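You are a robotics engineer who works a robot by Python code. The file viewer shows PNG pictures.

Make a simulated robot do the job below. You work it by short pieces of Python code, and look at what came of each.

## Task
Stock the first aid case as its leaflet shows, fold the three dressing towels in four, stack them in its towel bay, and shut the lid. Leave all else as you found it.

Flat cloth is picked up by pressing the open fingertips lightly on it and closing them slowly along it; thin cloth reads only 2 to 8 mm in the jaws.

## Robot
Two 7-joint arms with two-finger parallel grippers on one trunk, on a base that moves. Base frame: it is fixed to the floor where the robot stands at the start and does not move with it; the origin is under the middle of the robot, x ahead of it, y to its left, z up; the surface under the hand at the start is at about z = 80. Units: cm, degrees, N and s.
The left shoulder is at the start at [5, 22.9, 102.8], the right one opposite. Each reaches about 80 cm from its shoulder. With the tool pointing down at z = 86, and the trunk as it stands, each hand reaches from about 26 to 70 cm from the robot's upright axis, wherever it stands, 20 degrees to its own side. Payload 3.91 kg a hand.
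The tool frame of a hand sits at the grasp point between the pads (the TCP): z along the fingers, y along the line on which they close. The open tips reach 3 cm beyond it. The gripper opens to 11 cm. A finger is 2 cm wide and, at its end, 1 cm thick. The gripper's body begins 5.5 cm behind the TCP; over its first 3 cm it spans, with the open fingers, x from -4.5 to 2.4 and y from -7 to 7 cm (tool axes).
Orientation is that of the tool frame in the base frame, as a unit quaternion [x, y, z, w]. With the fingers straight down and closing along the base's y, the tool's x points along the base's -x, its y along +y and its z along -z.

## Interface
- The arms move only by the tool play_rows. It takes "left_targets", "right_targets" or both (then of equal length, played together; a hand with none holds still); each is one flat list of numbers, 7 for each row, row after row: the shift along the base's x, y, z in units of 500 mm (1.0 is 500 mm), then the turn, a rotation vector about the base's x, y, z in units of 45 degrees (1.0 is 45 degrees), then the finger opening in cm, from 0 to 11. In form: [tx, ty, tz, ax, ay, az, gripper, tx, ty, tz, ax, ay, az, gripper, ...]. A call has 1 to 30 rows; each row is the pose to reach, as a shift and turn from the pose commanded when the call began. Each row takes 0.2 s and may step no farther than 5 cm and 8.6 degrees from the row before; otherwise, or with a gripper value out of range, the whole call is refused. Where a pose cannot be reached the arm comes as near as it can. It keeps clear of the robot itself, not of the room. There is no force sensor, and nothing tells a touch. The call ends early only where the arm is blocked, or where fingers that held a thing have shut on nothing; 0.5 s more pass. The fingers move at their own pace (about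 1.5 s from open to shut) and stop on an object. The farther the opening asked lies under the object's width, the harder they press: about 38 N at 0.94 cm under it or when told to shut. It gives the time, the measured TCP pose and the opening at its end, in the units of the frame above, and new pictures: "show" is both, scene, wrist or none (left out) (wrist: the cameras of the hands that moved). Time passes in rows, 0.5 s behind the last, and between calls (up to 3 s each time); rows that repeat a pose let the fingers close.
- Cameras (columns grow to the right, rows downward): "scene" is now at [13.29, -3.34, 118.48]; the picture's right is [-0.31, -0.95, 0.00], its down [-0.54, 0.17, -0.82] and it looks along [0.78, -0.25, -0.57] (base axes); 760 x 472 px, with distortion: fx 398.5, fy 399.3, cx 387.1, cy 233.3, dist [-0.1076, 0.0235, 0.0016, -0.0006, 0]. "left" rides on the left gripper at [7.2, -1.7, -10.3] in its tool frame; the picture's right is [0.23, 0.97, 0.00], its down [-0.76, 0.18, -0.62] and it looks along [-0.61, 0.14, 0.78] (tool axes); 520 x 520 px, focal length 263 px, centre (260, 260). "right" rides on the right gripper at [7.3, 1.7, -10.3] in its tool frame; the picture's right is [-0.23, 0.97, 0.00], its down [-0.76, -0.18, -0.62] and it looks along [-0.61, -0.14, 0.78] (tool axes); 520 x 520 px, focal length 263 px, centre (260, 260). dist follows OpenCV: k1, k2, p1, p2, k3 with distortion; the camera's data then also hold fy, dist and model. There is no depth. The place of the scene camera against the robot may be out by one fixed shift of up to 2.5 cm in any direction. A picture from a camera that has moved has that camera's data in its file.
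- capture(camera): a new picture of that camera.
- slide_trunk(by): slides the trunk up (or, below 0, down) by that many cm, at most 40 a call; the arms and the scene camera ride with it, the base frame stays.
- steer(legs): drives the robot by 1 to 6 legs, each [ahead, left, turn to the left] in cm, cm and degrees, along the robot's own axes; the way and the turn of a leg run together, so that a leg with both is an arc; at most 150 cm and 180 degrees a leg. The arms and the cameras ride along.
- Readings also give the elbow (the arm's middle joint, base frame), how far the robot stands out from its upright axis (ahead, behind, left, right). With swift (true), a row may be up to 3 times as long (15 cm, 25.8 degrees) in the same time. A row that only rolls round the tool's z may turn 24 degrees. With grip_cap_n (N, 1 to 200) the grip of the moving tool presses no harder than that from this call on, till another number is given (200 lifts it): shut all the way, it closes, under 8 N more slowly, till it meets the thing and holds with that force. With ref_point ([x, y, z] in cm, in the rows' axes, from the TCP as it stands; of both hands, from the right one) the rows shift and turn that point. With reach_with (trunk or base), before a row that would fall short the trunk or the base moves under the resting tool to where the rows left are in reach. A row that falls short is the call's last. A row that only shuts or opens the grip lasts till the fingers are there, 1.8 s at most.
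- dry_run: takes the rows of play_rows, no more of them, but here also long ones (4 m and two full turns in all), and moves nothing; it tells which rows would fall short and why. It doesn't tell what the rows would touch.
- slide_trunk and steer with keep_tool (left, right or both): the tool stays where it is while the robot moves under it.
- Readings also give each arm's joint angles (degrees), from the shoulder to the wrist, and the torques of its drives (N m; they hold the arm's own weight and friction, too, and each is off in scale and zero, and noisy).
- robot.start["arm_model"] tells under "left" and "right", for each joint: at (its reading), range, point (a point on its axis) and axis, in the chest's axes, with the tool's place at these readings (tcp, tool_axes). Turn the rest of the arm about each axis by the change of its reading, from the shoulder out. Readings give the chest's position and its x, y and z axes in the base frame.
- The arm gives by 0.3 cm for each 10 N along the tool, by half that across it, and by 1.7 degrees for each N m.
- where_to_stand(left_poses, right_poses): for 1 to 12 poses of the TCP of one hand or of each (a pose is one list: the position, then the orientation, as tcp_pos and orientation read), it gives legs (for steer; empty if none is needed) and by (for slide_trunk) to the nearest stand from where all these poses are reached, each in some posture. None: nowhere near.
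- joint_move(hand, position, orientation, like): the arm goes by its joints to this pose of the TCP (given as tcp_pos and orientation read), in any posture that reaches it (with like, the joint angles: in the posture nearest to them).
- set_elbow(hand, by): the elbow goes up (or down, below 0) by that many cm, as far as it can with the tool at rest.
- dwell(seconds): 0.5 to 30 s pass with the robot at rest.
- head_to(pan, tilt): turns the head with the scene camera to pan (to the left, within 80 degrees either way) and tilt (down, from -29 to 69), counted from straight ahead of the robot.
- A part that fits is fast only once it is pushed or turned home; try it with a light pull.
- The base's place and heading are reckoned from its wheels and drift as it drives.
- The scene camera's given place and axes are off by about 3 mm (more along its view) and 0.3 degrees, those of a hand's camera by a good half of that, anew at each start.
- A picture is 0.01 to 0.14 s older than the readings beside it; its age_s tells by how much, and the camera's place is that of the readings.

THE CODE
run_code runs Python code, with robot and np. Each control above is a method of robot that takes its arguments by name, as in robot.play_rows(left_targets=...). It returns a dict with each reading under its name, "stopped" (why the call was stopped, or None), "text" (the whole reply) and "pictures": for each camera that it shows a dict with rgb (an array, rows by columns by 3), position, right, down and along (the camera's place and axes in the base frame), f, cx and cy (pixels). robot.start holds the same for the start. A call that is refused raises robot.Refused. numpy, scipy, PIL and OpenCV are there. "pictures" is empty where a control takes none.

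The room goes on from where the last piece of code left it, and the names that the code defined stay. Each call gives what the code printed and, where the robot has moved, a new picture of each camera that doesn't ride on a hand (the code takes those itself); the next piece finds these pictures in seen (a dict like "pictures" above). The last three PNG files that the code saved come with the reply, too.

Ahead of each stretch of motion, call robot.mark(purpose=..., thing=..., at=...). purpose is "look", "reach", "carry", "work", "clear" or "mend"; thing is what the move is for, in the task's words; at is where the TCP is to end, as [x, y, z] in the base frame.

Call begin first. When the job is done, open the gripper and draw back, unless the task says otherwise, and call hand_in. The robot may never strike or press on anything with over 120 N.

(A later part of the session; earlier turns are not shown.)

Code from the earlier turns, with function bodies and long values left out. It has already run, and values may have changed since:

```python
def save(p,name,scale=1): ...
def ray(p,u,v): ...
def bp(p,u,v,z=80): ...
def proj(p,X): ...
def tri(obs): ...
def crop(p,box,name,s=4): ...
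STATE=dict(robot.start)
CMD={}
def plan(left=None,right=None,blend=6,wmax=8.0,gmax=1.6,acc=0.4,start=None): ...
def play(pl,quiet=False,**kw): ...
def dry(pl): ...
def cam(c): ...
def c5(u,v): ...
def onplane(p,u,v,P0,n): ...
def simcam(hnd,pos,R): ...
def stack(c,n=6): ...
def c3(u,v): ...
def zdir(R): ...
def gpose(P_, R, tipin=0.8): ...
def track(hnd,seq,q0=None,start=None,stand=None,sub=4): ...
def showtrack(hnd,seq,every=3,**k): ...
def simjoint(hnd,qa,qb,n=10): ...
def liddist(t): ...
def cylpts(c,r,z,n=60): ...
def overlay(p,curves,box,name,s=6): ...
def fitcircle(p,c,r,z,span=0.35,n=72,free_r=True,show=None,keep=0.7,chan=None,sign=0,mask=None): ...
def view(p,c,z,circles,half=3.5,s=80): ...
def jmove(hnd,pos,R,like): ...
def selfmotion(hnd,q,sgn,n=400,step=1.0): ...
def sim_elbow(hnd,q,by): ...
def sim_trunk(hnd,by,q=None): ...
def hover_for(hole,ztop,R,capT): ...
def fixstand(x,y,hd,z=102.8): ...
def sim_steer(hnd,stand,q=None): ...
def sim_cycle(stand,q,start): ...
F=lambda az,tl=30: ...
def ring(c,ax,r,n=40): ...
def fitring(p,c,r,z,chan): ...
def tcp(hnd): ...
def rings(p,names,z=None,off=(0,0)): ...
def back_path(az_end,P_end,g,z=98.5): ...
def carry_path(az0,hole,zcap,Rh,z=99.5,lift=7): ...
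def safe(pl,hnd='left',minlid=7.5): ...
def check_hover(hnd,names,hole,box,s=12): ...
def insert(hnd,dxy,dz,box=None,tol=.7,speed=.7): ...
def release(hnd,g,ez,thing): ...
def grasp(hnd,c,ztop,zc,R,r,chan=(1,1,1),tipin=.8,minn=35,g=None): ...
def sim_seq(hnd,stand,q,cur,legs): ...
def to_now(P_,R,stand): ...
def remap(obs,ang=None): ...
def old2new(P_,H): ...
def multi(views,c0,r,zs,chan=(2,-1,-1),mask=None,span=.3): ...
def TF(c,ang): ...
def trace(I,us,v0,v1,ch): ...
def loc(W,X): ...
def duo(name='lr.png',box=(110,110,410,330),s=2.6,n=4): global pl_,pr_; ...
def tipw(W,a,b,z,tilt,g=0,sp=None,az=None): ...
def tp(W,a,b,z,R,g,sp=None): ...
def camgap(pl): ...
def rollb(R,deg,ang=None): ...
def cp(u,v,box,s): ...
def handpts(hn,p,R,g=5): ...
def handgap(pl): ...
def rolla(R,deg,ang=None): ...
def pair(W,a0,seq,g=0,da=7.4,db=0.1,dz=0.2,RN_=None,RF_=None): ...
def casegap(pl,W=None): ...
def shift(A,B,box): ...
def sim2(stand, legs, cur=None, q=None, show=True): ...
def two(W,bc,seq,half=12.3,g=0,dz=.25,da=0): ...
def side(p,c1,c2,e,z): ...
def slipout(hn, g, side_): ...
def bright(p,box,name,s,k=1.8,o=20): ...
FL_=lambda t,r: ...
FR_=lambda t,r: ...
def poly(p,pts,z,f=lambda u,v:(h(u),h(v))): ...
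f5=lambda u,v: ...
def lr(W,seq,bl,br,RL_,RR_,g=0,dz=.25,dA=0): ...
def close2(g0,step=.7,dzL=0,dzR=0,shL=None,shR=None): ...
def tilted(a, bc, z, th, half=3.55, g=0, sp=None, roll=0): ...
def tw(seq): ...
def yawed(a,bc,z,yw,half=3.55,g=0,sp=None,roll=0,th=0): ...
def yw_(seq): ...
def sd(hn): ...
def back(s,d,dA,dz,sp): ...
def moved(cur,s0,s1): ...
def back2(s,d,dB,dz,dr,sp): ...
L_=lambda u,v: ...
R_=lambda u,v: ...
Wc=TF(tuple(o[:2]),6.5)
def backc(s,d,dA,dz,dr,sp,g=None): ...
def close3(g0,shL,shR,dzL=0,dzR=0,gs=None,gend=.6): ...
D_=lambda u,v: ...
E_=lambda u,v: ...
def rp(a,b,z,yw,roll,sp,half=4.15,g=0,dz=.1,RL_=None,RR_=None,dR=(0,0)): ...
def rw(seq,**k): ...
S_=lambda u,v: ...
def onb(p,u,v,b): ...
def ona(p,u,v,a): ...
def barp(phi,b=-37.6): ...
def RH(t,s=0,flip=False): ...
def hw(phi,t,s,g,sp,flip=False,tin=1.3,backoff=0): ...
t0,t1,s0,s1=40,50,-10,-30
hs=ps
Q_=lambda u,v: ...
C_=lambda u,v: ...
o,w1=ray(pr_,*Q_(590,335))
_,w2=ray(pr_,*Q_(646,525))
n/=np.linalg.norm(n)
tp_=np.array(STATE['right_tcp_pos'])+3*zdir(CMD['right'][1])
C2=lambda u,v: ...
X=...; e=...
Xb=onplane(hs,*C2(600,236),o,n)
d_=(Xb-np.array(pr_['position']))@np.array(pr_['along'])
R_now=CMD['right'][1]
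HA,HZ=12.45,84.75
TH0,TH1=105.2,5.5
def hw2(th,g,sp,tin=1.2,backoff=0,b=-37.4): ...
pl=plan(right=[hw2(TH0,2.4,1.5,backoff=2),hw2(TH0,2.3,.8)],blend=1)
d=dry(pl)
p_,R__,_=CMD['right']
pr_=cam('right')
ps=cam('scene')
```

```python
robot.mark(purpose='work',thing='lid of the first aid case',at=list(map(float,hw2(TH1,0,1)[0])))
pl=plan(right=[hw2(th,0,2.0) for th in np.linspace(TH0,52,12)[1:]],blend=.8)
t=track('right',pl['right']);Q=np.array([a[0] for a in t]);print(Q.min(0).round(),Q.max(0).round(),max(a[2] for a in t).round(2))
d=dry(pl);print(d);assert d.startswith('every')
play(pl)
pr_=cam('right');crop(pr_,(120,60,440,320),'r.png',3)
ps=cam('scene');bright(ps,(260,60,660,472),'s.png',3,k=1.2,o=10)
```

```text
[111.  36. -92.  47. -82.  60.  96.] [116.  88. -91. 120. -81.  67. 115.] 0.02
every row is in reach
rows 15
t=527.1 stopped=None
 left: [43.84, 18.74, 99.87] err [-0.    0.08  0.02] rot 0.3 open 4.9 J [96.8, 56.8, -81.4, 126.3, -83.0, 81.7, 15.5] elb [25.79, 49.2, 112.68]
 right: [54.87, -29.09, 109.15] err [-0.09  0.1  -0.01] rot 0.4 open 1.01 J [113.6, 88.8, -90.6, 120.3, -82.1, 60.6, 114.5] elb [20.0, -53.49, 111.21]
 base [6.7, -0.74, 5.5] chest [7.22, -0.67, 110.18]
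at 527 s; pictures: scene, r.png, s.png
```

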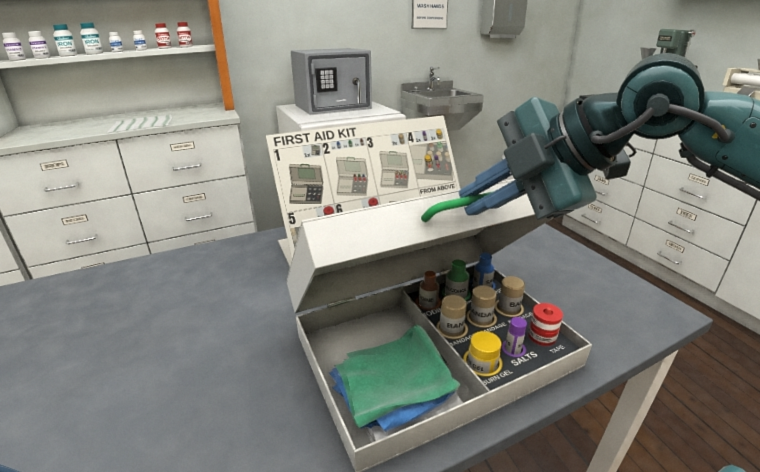

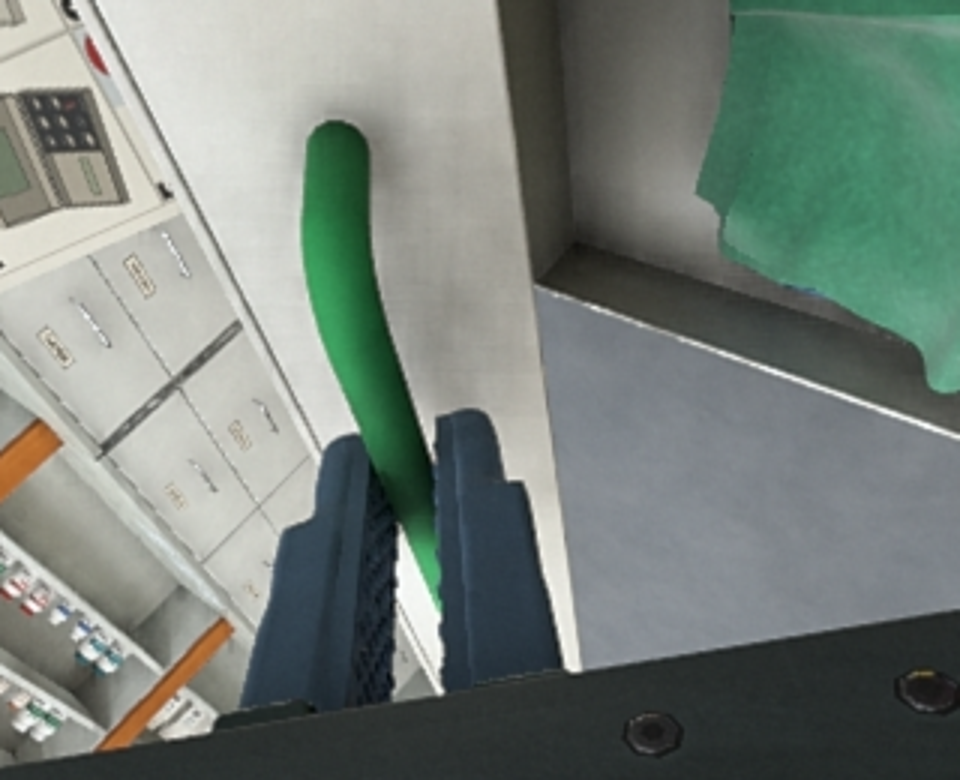

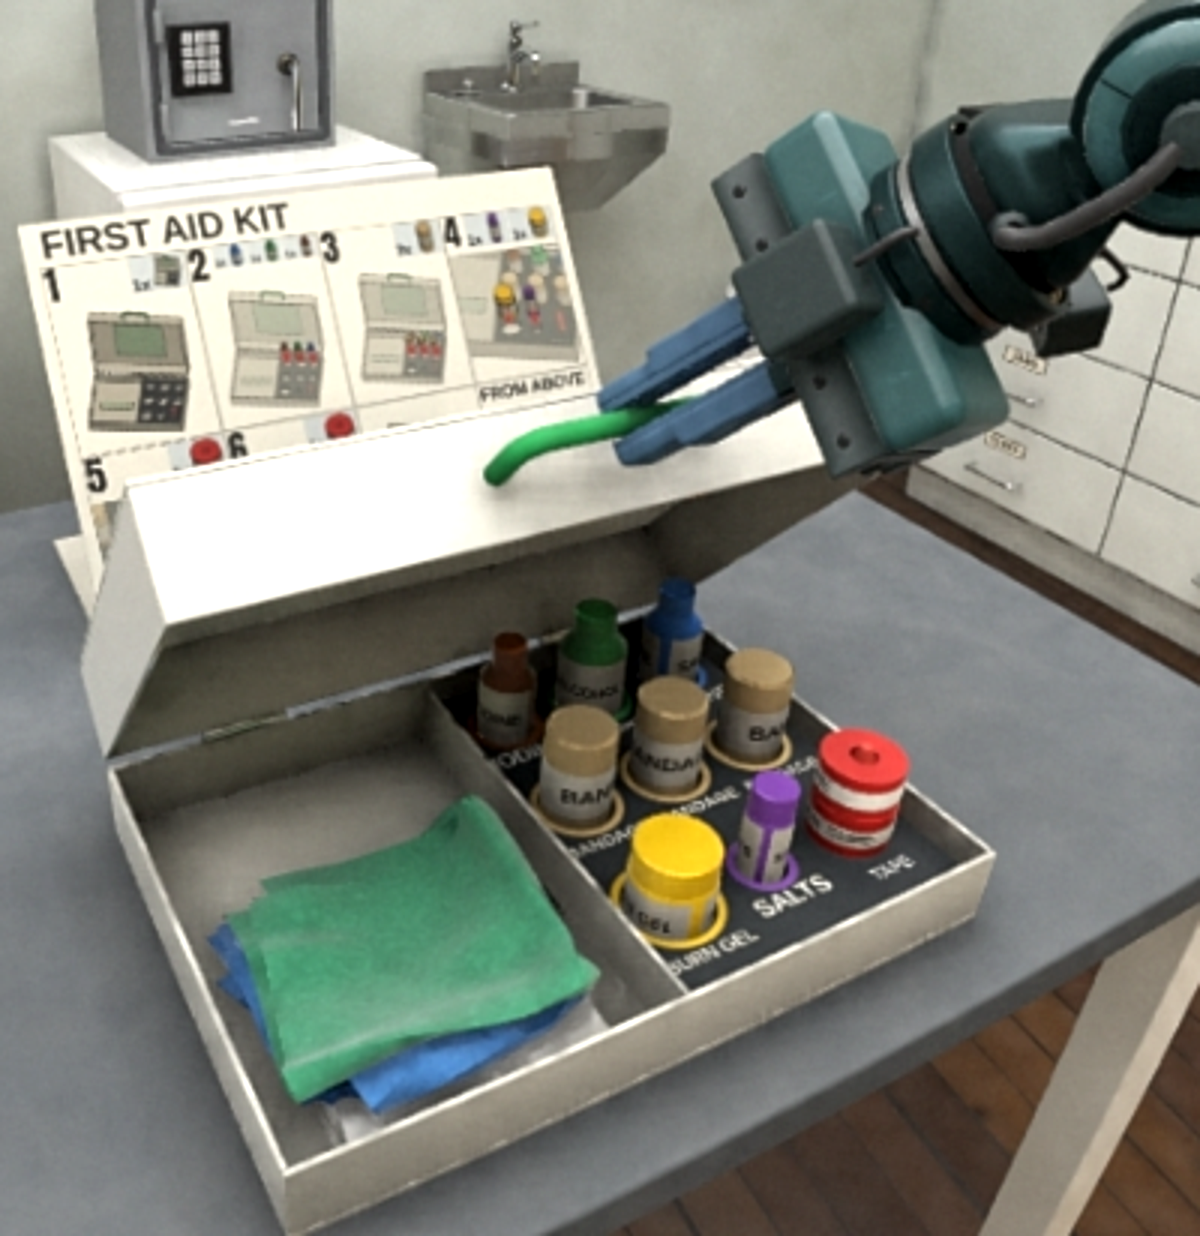

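```python
ths=list(np.linspace(52,15,9)[1:])
pl=plan(right=[hw2(th,0,2.0) for th in ths]+[hw2(11,0,1.3),hw2(8,0,.9)],blend=.8)
t=track('right',pl['right']);Q=np.array([a[0] for a in t]);print(Q.min(0).round(),Q.max(0).round(),max(a[2] for a in t).round(2))
d=dry(pl);print(d);assert d.startswith('every')
play(pl)
pr_=stack('right',2);save(pr_,'r.png',2)
ps=stack('scene',2);bright(ps,(270,220,700,472),'s.png',3,k=1.2,o=10)
```

```text
[ 103.   90. -122.  121.  -82.   29.   75.] [113. 117. -91. 136. -78.  60. 114.] 0.02
every row is in reach
rows 15
t=530.3 stopped=None
 left: [43.85, 18.78, 99.87] err [0.01 0.12 0.02] rot 0.3 open 4.9 J [96.9, 56.9, -81.4, 126.4, -83.0, 81.7, 15.5] elb [25.79, 49.2, 112.68]
 right: [44.08, -30.51, 89.81] err [-0.01  0.17 -0.04] rot 0.3 open 1.03 J [106.5, 118.4, -123.7, 134.3, -80.1, 30.9, 77.0] elb [5.0, -52.11, 105.3]
 base [6.7, -0.74, 5.5] chest [7.24, -0.64, 110.18]
at 530 s; pictures: scene, r.png, s.png
```

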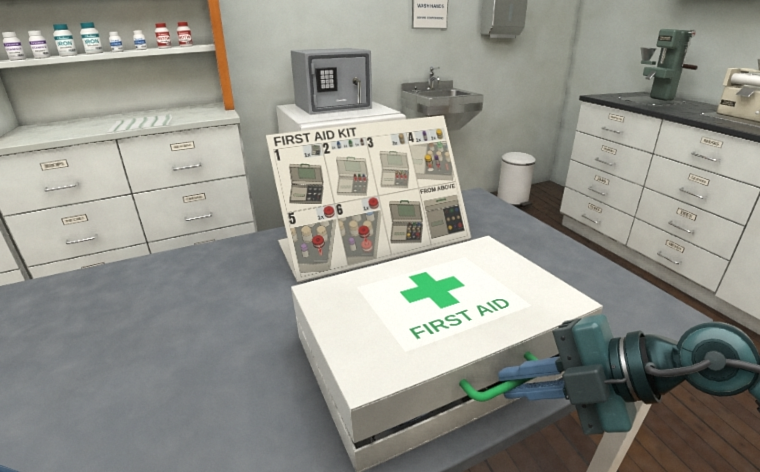

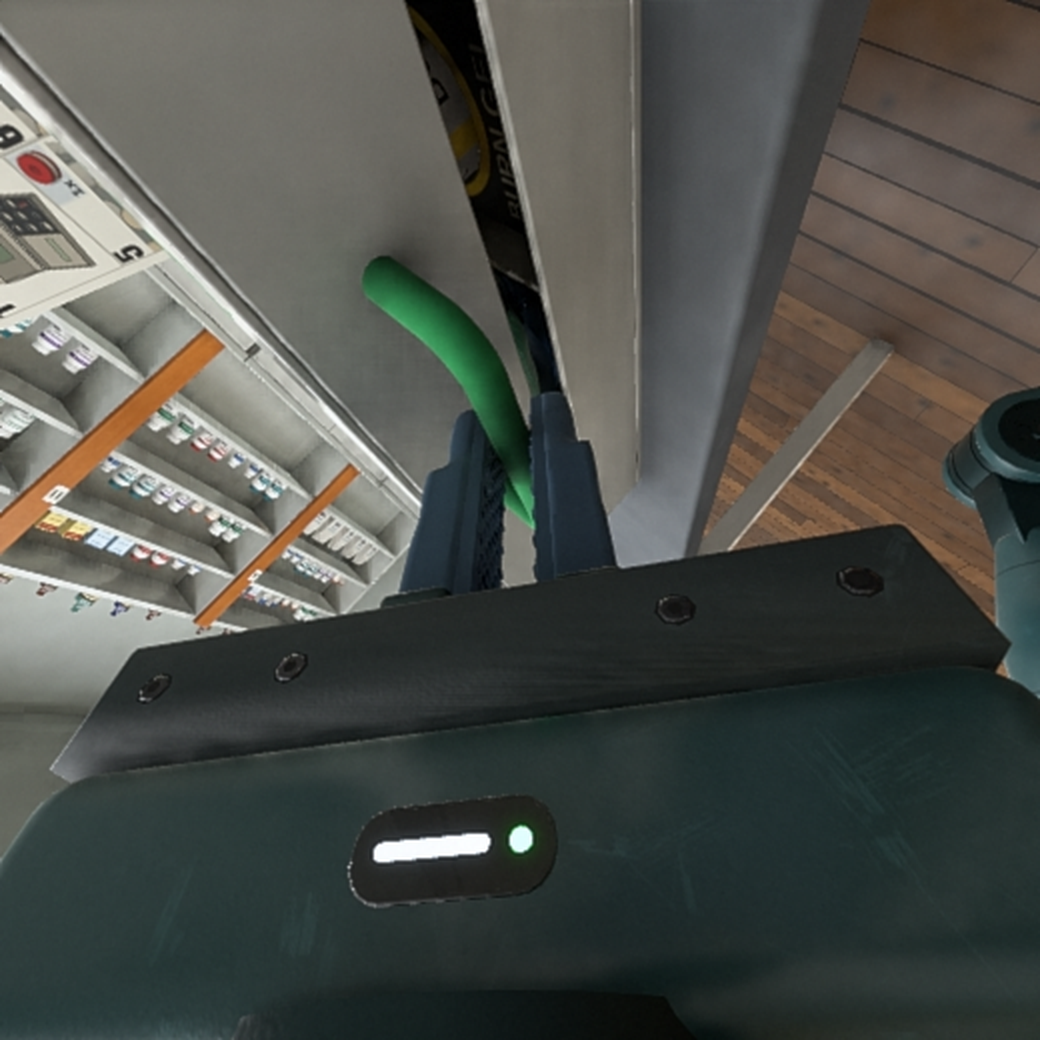

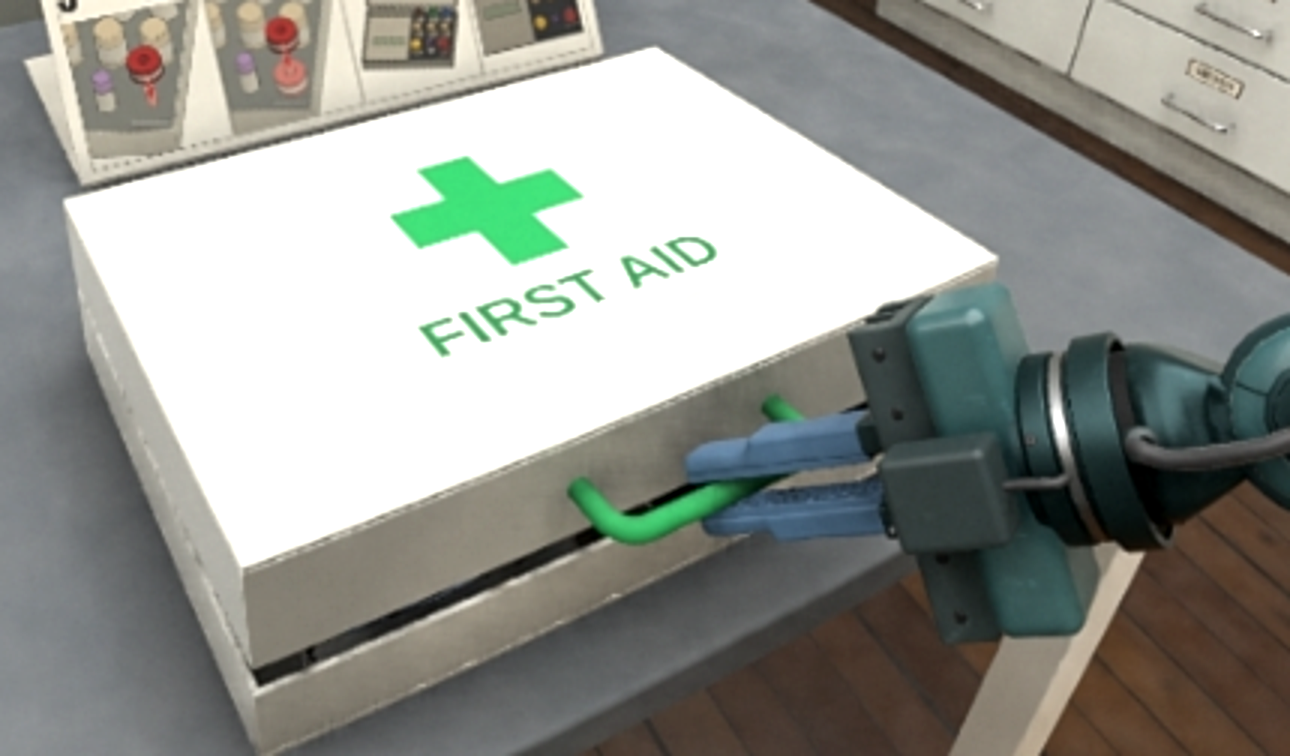

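```python
pl=plan(right=[hw2(5.3,0,.5)])
d=dry(pl);print(d);assert d.startswith('every')
play(pl)
pr_=stack('right',2);save(pr_,'r.png',2)
ps=stack('scene',2);bright(ps,(270,220,700,472),'s.png',3,k=1.2,o=10)
```

```text
every row is in reach
rows 4
t=531.6 stopped=None
 left: [43.85, 18.79, 99.88] err [0.01 0.13 0.03] rot 0.4 open 4.9 J [96.9, 56.9, -81.4, 126.3, -83.0, 81.7, 15.5] elb [25.79, 49.2, 112.68]
 right: [43.91, -30.56, 88.43] err [-0.03  0.15 -0.04] rot 0.3 open 1.01 J [106.7, 118.1, -127.0, 132.8, -78.1, 29.0, 72.4] elb [5.09, -52.11, 105.2]
 base [6.7, -0.74, 5.5] chest [7.24, -0.63, 110.18]
at 532 s; pictures: scene, r.png, s.png
```

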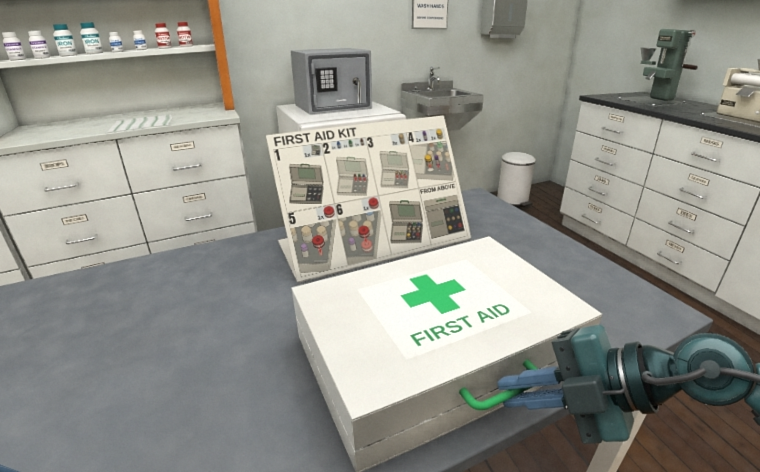

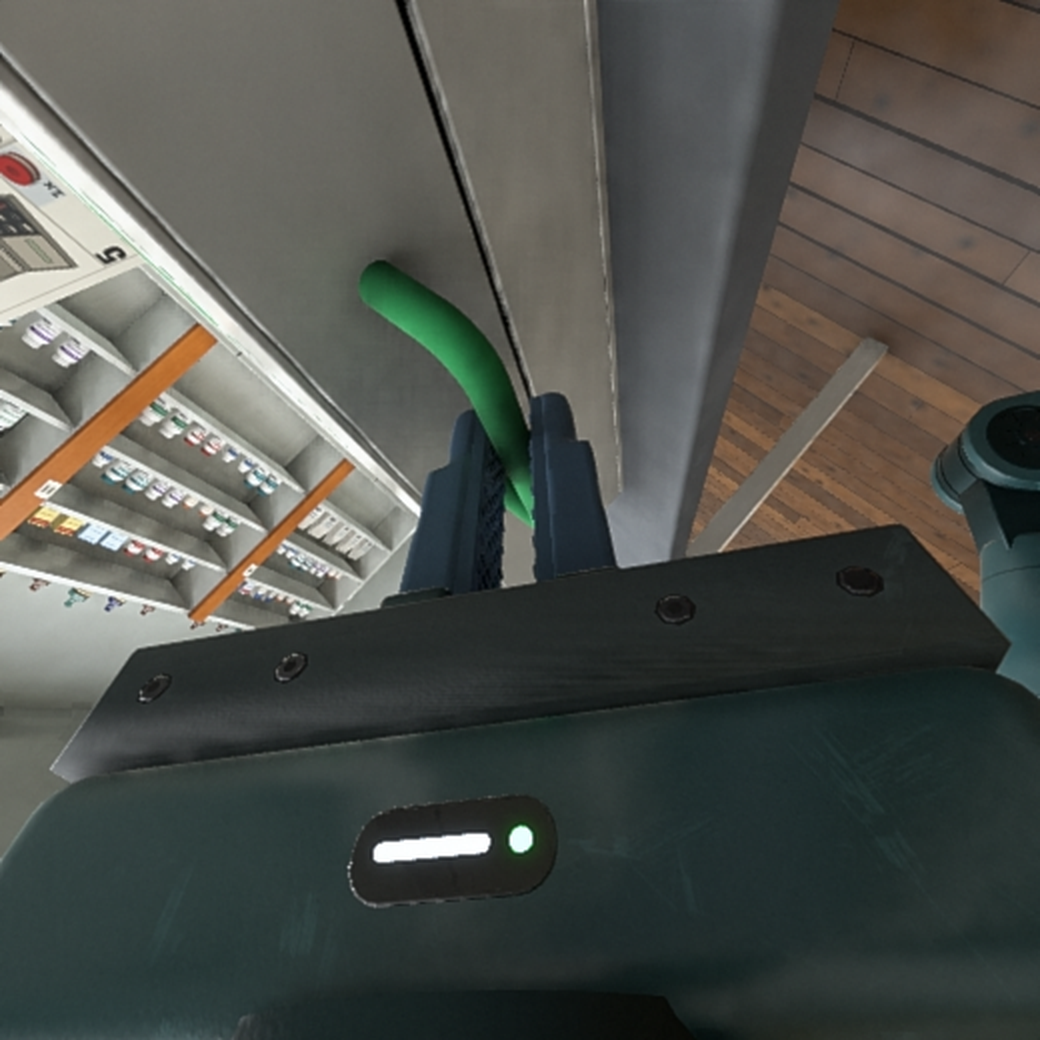

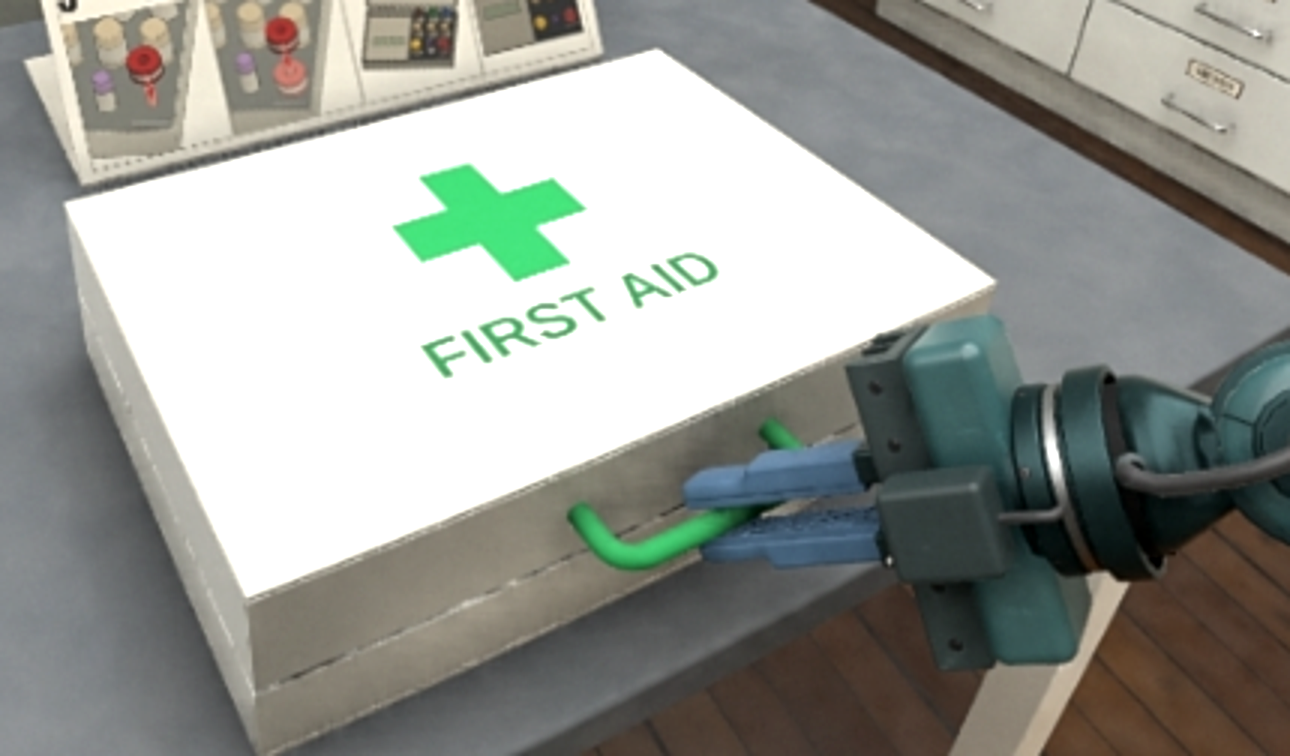

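```python
p_,R__,_=CMD['right']
pl=plan(right=[(p_-zdir(R__)*1.0,R__,2.1,.6),(p_-zdir(R__)*3.6,R__,2.6,1.5),tp(Wc,-21,-46,96,RH(38,-30),6,3)],blend=1.5)
pl['right']=[(p_,R__,1.9)]+[(a,b,max(g,1.9)) for a,b,g in pl['right']]
t=track('right',pl['right']);Q=np.array([a[0] for a in t]);print(Q.min(0).round(),Q.max(0).round(),max(a[2] for a in t).round(2),loc(Wc,t[-1][1][3]))
d=dry(pl);print(d);assert d.startswith('every')
robot.mark(purpose='clear',thing='lid of the first aid case',at=list(map(float,pl['right'][-1][0])))
play(pl)
pr_=stack('right',3);save(pr_,'r.png',2)
ps=stack('scene',4);bright(ps,(270,220,700,472),'s.png',3,k=1.2,o=10)
pl_=stack('left',2);save(pl_,'l.png',1.5)
```

```text
[ 105.  118. -127.  123.  -77.   29.   67.] [107. 127. -96. 133. -59.  68.  73.] 0.02 [-62.15 -53.69 105.78]
every row is in reach
rows 10
t=534.2 stopped=None
 left: [43.84, 18.77, 99.88] err [-0.    0.11  0.03] rot 0.3 open 4.9 J [96.8, 56.9, -81.4, 126.4, -83.0, 81.7, 15.5] elb [25.79, 49.2, 112.68]
 right: [40.4, -40.3, 98.11] err [-0.02  0.07  0.06] rot 0.1 open 5.96 J [104.8, 124.9, -95.5, 123.1, -59.1, 67.4, 73.2] elb [1.79, -50.91, 105.91]
 base [6.7, -0.74, 5.5] chest [7.23, -0.66, 110.21]
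at 534 s; pictures: scene, r.png, s.png, l.png
```

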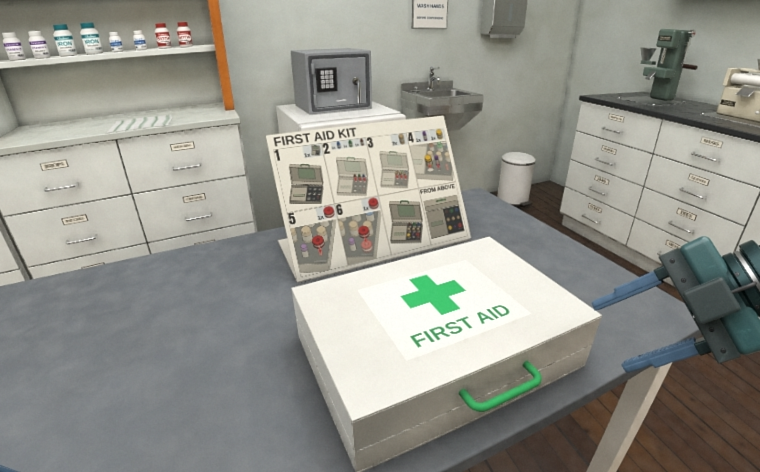

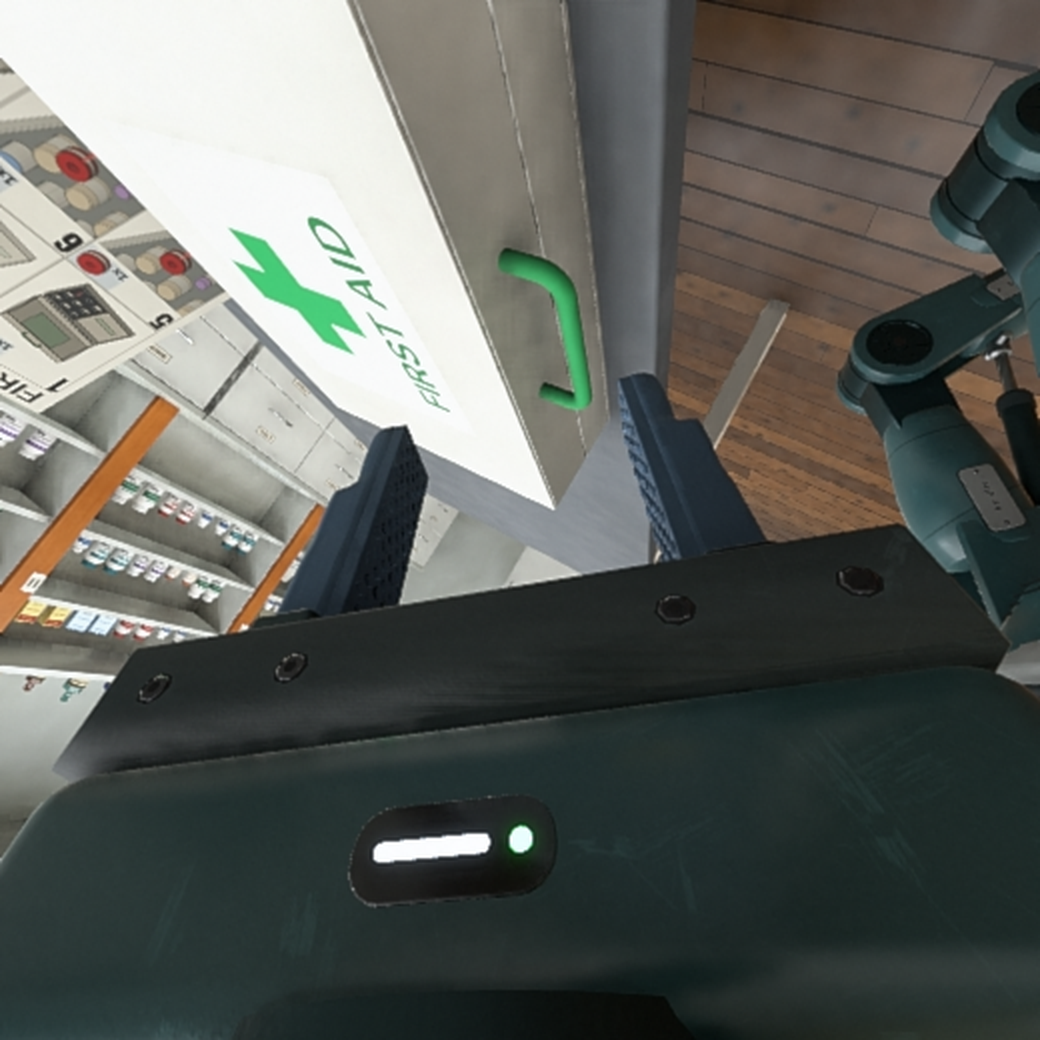

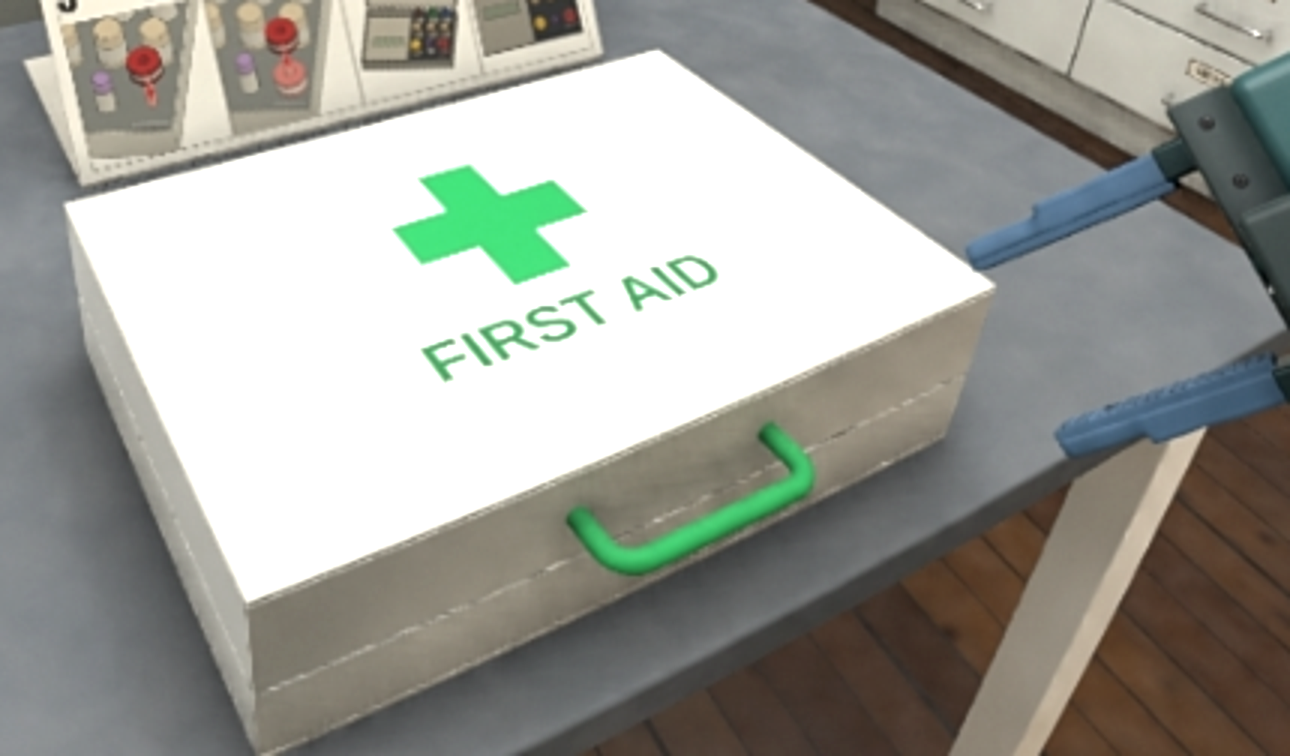

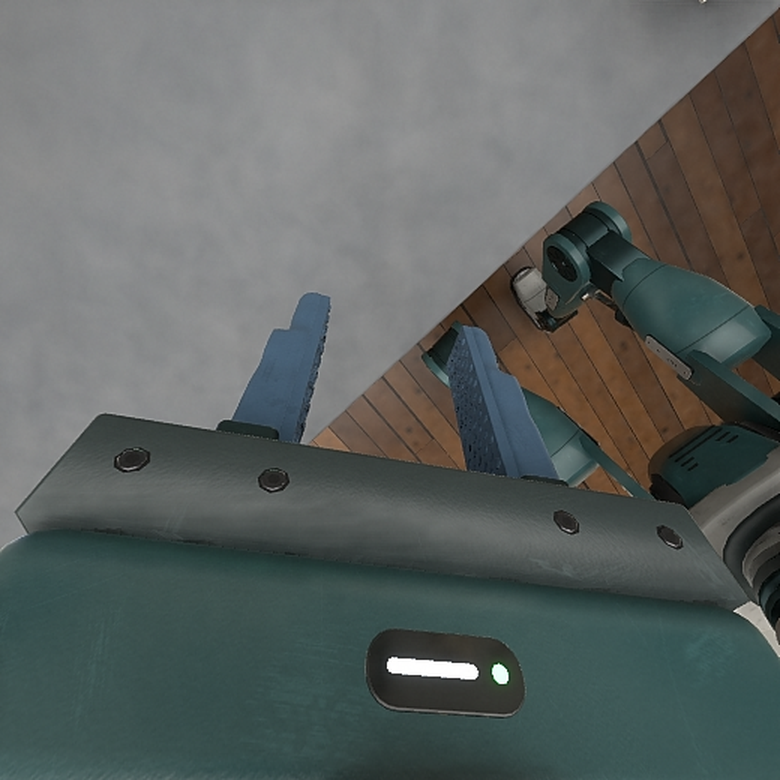

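Request:
hand_in()

```text
Handed in.
```

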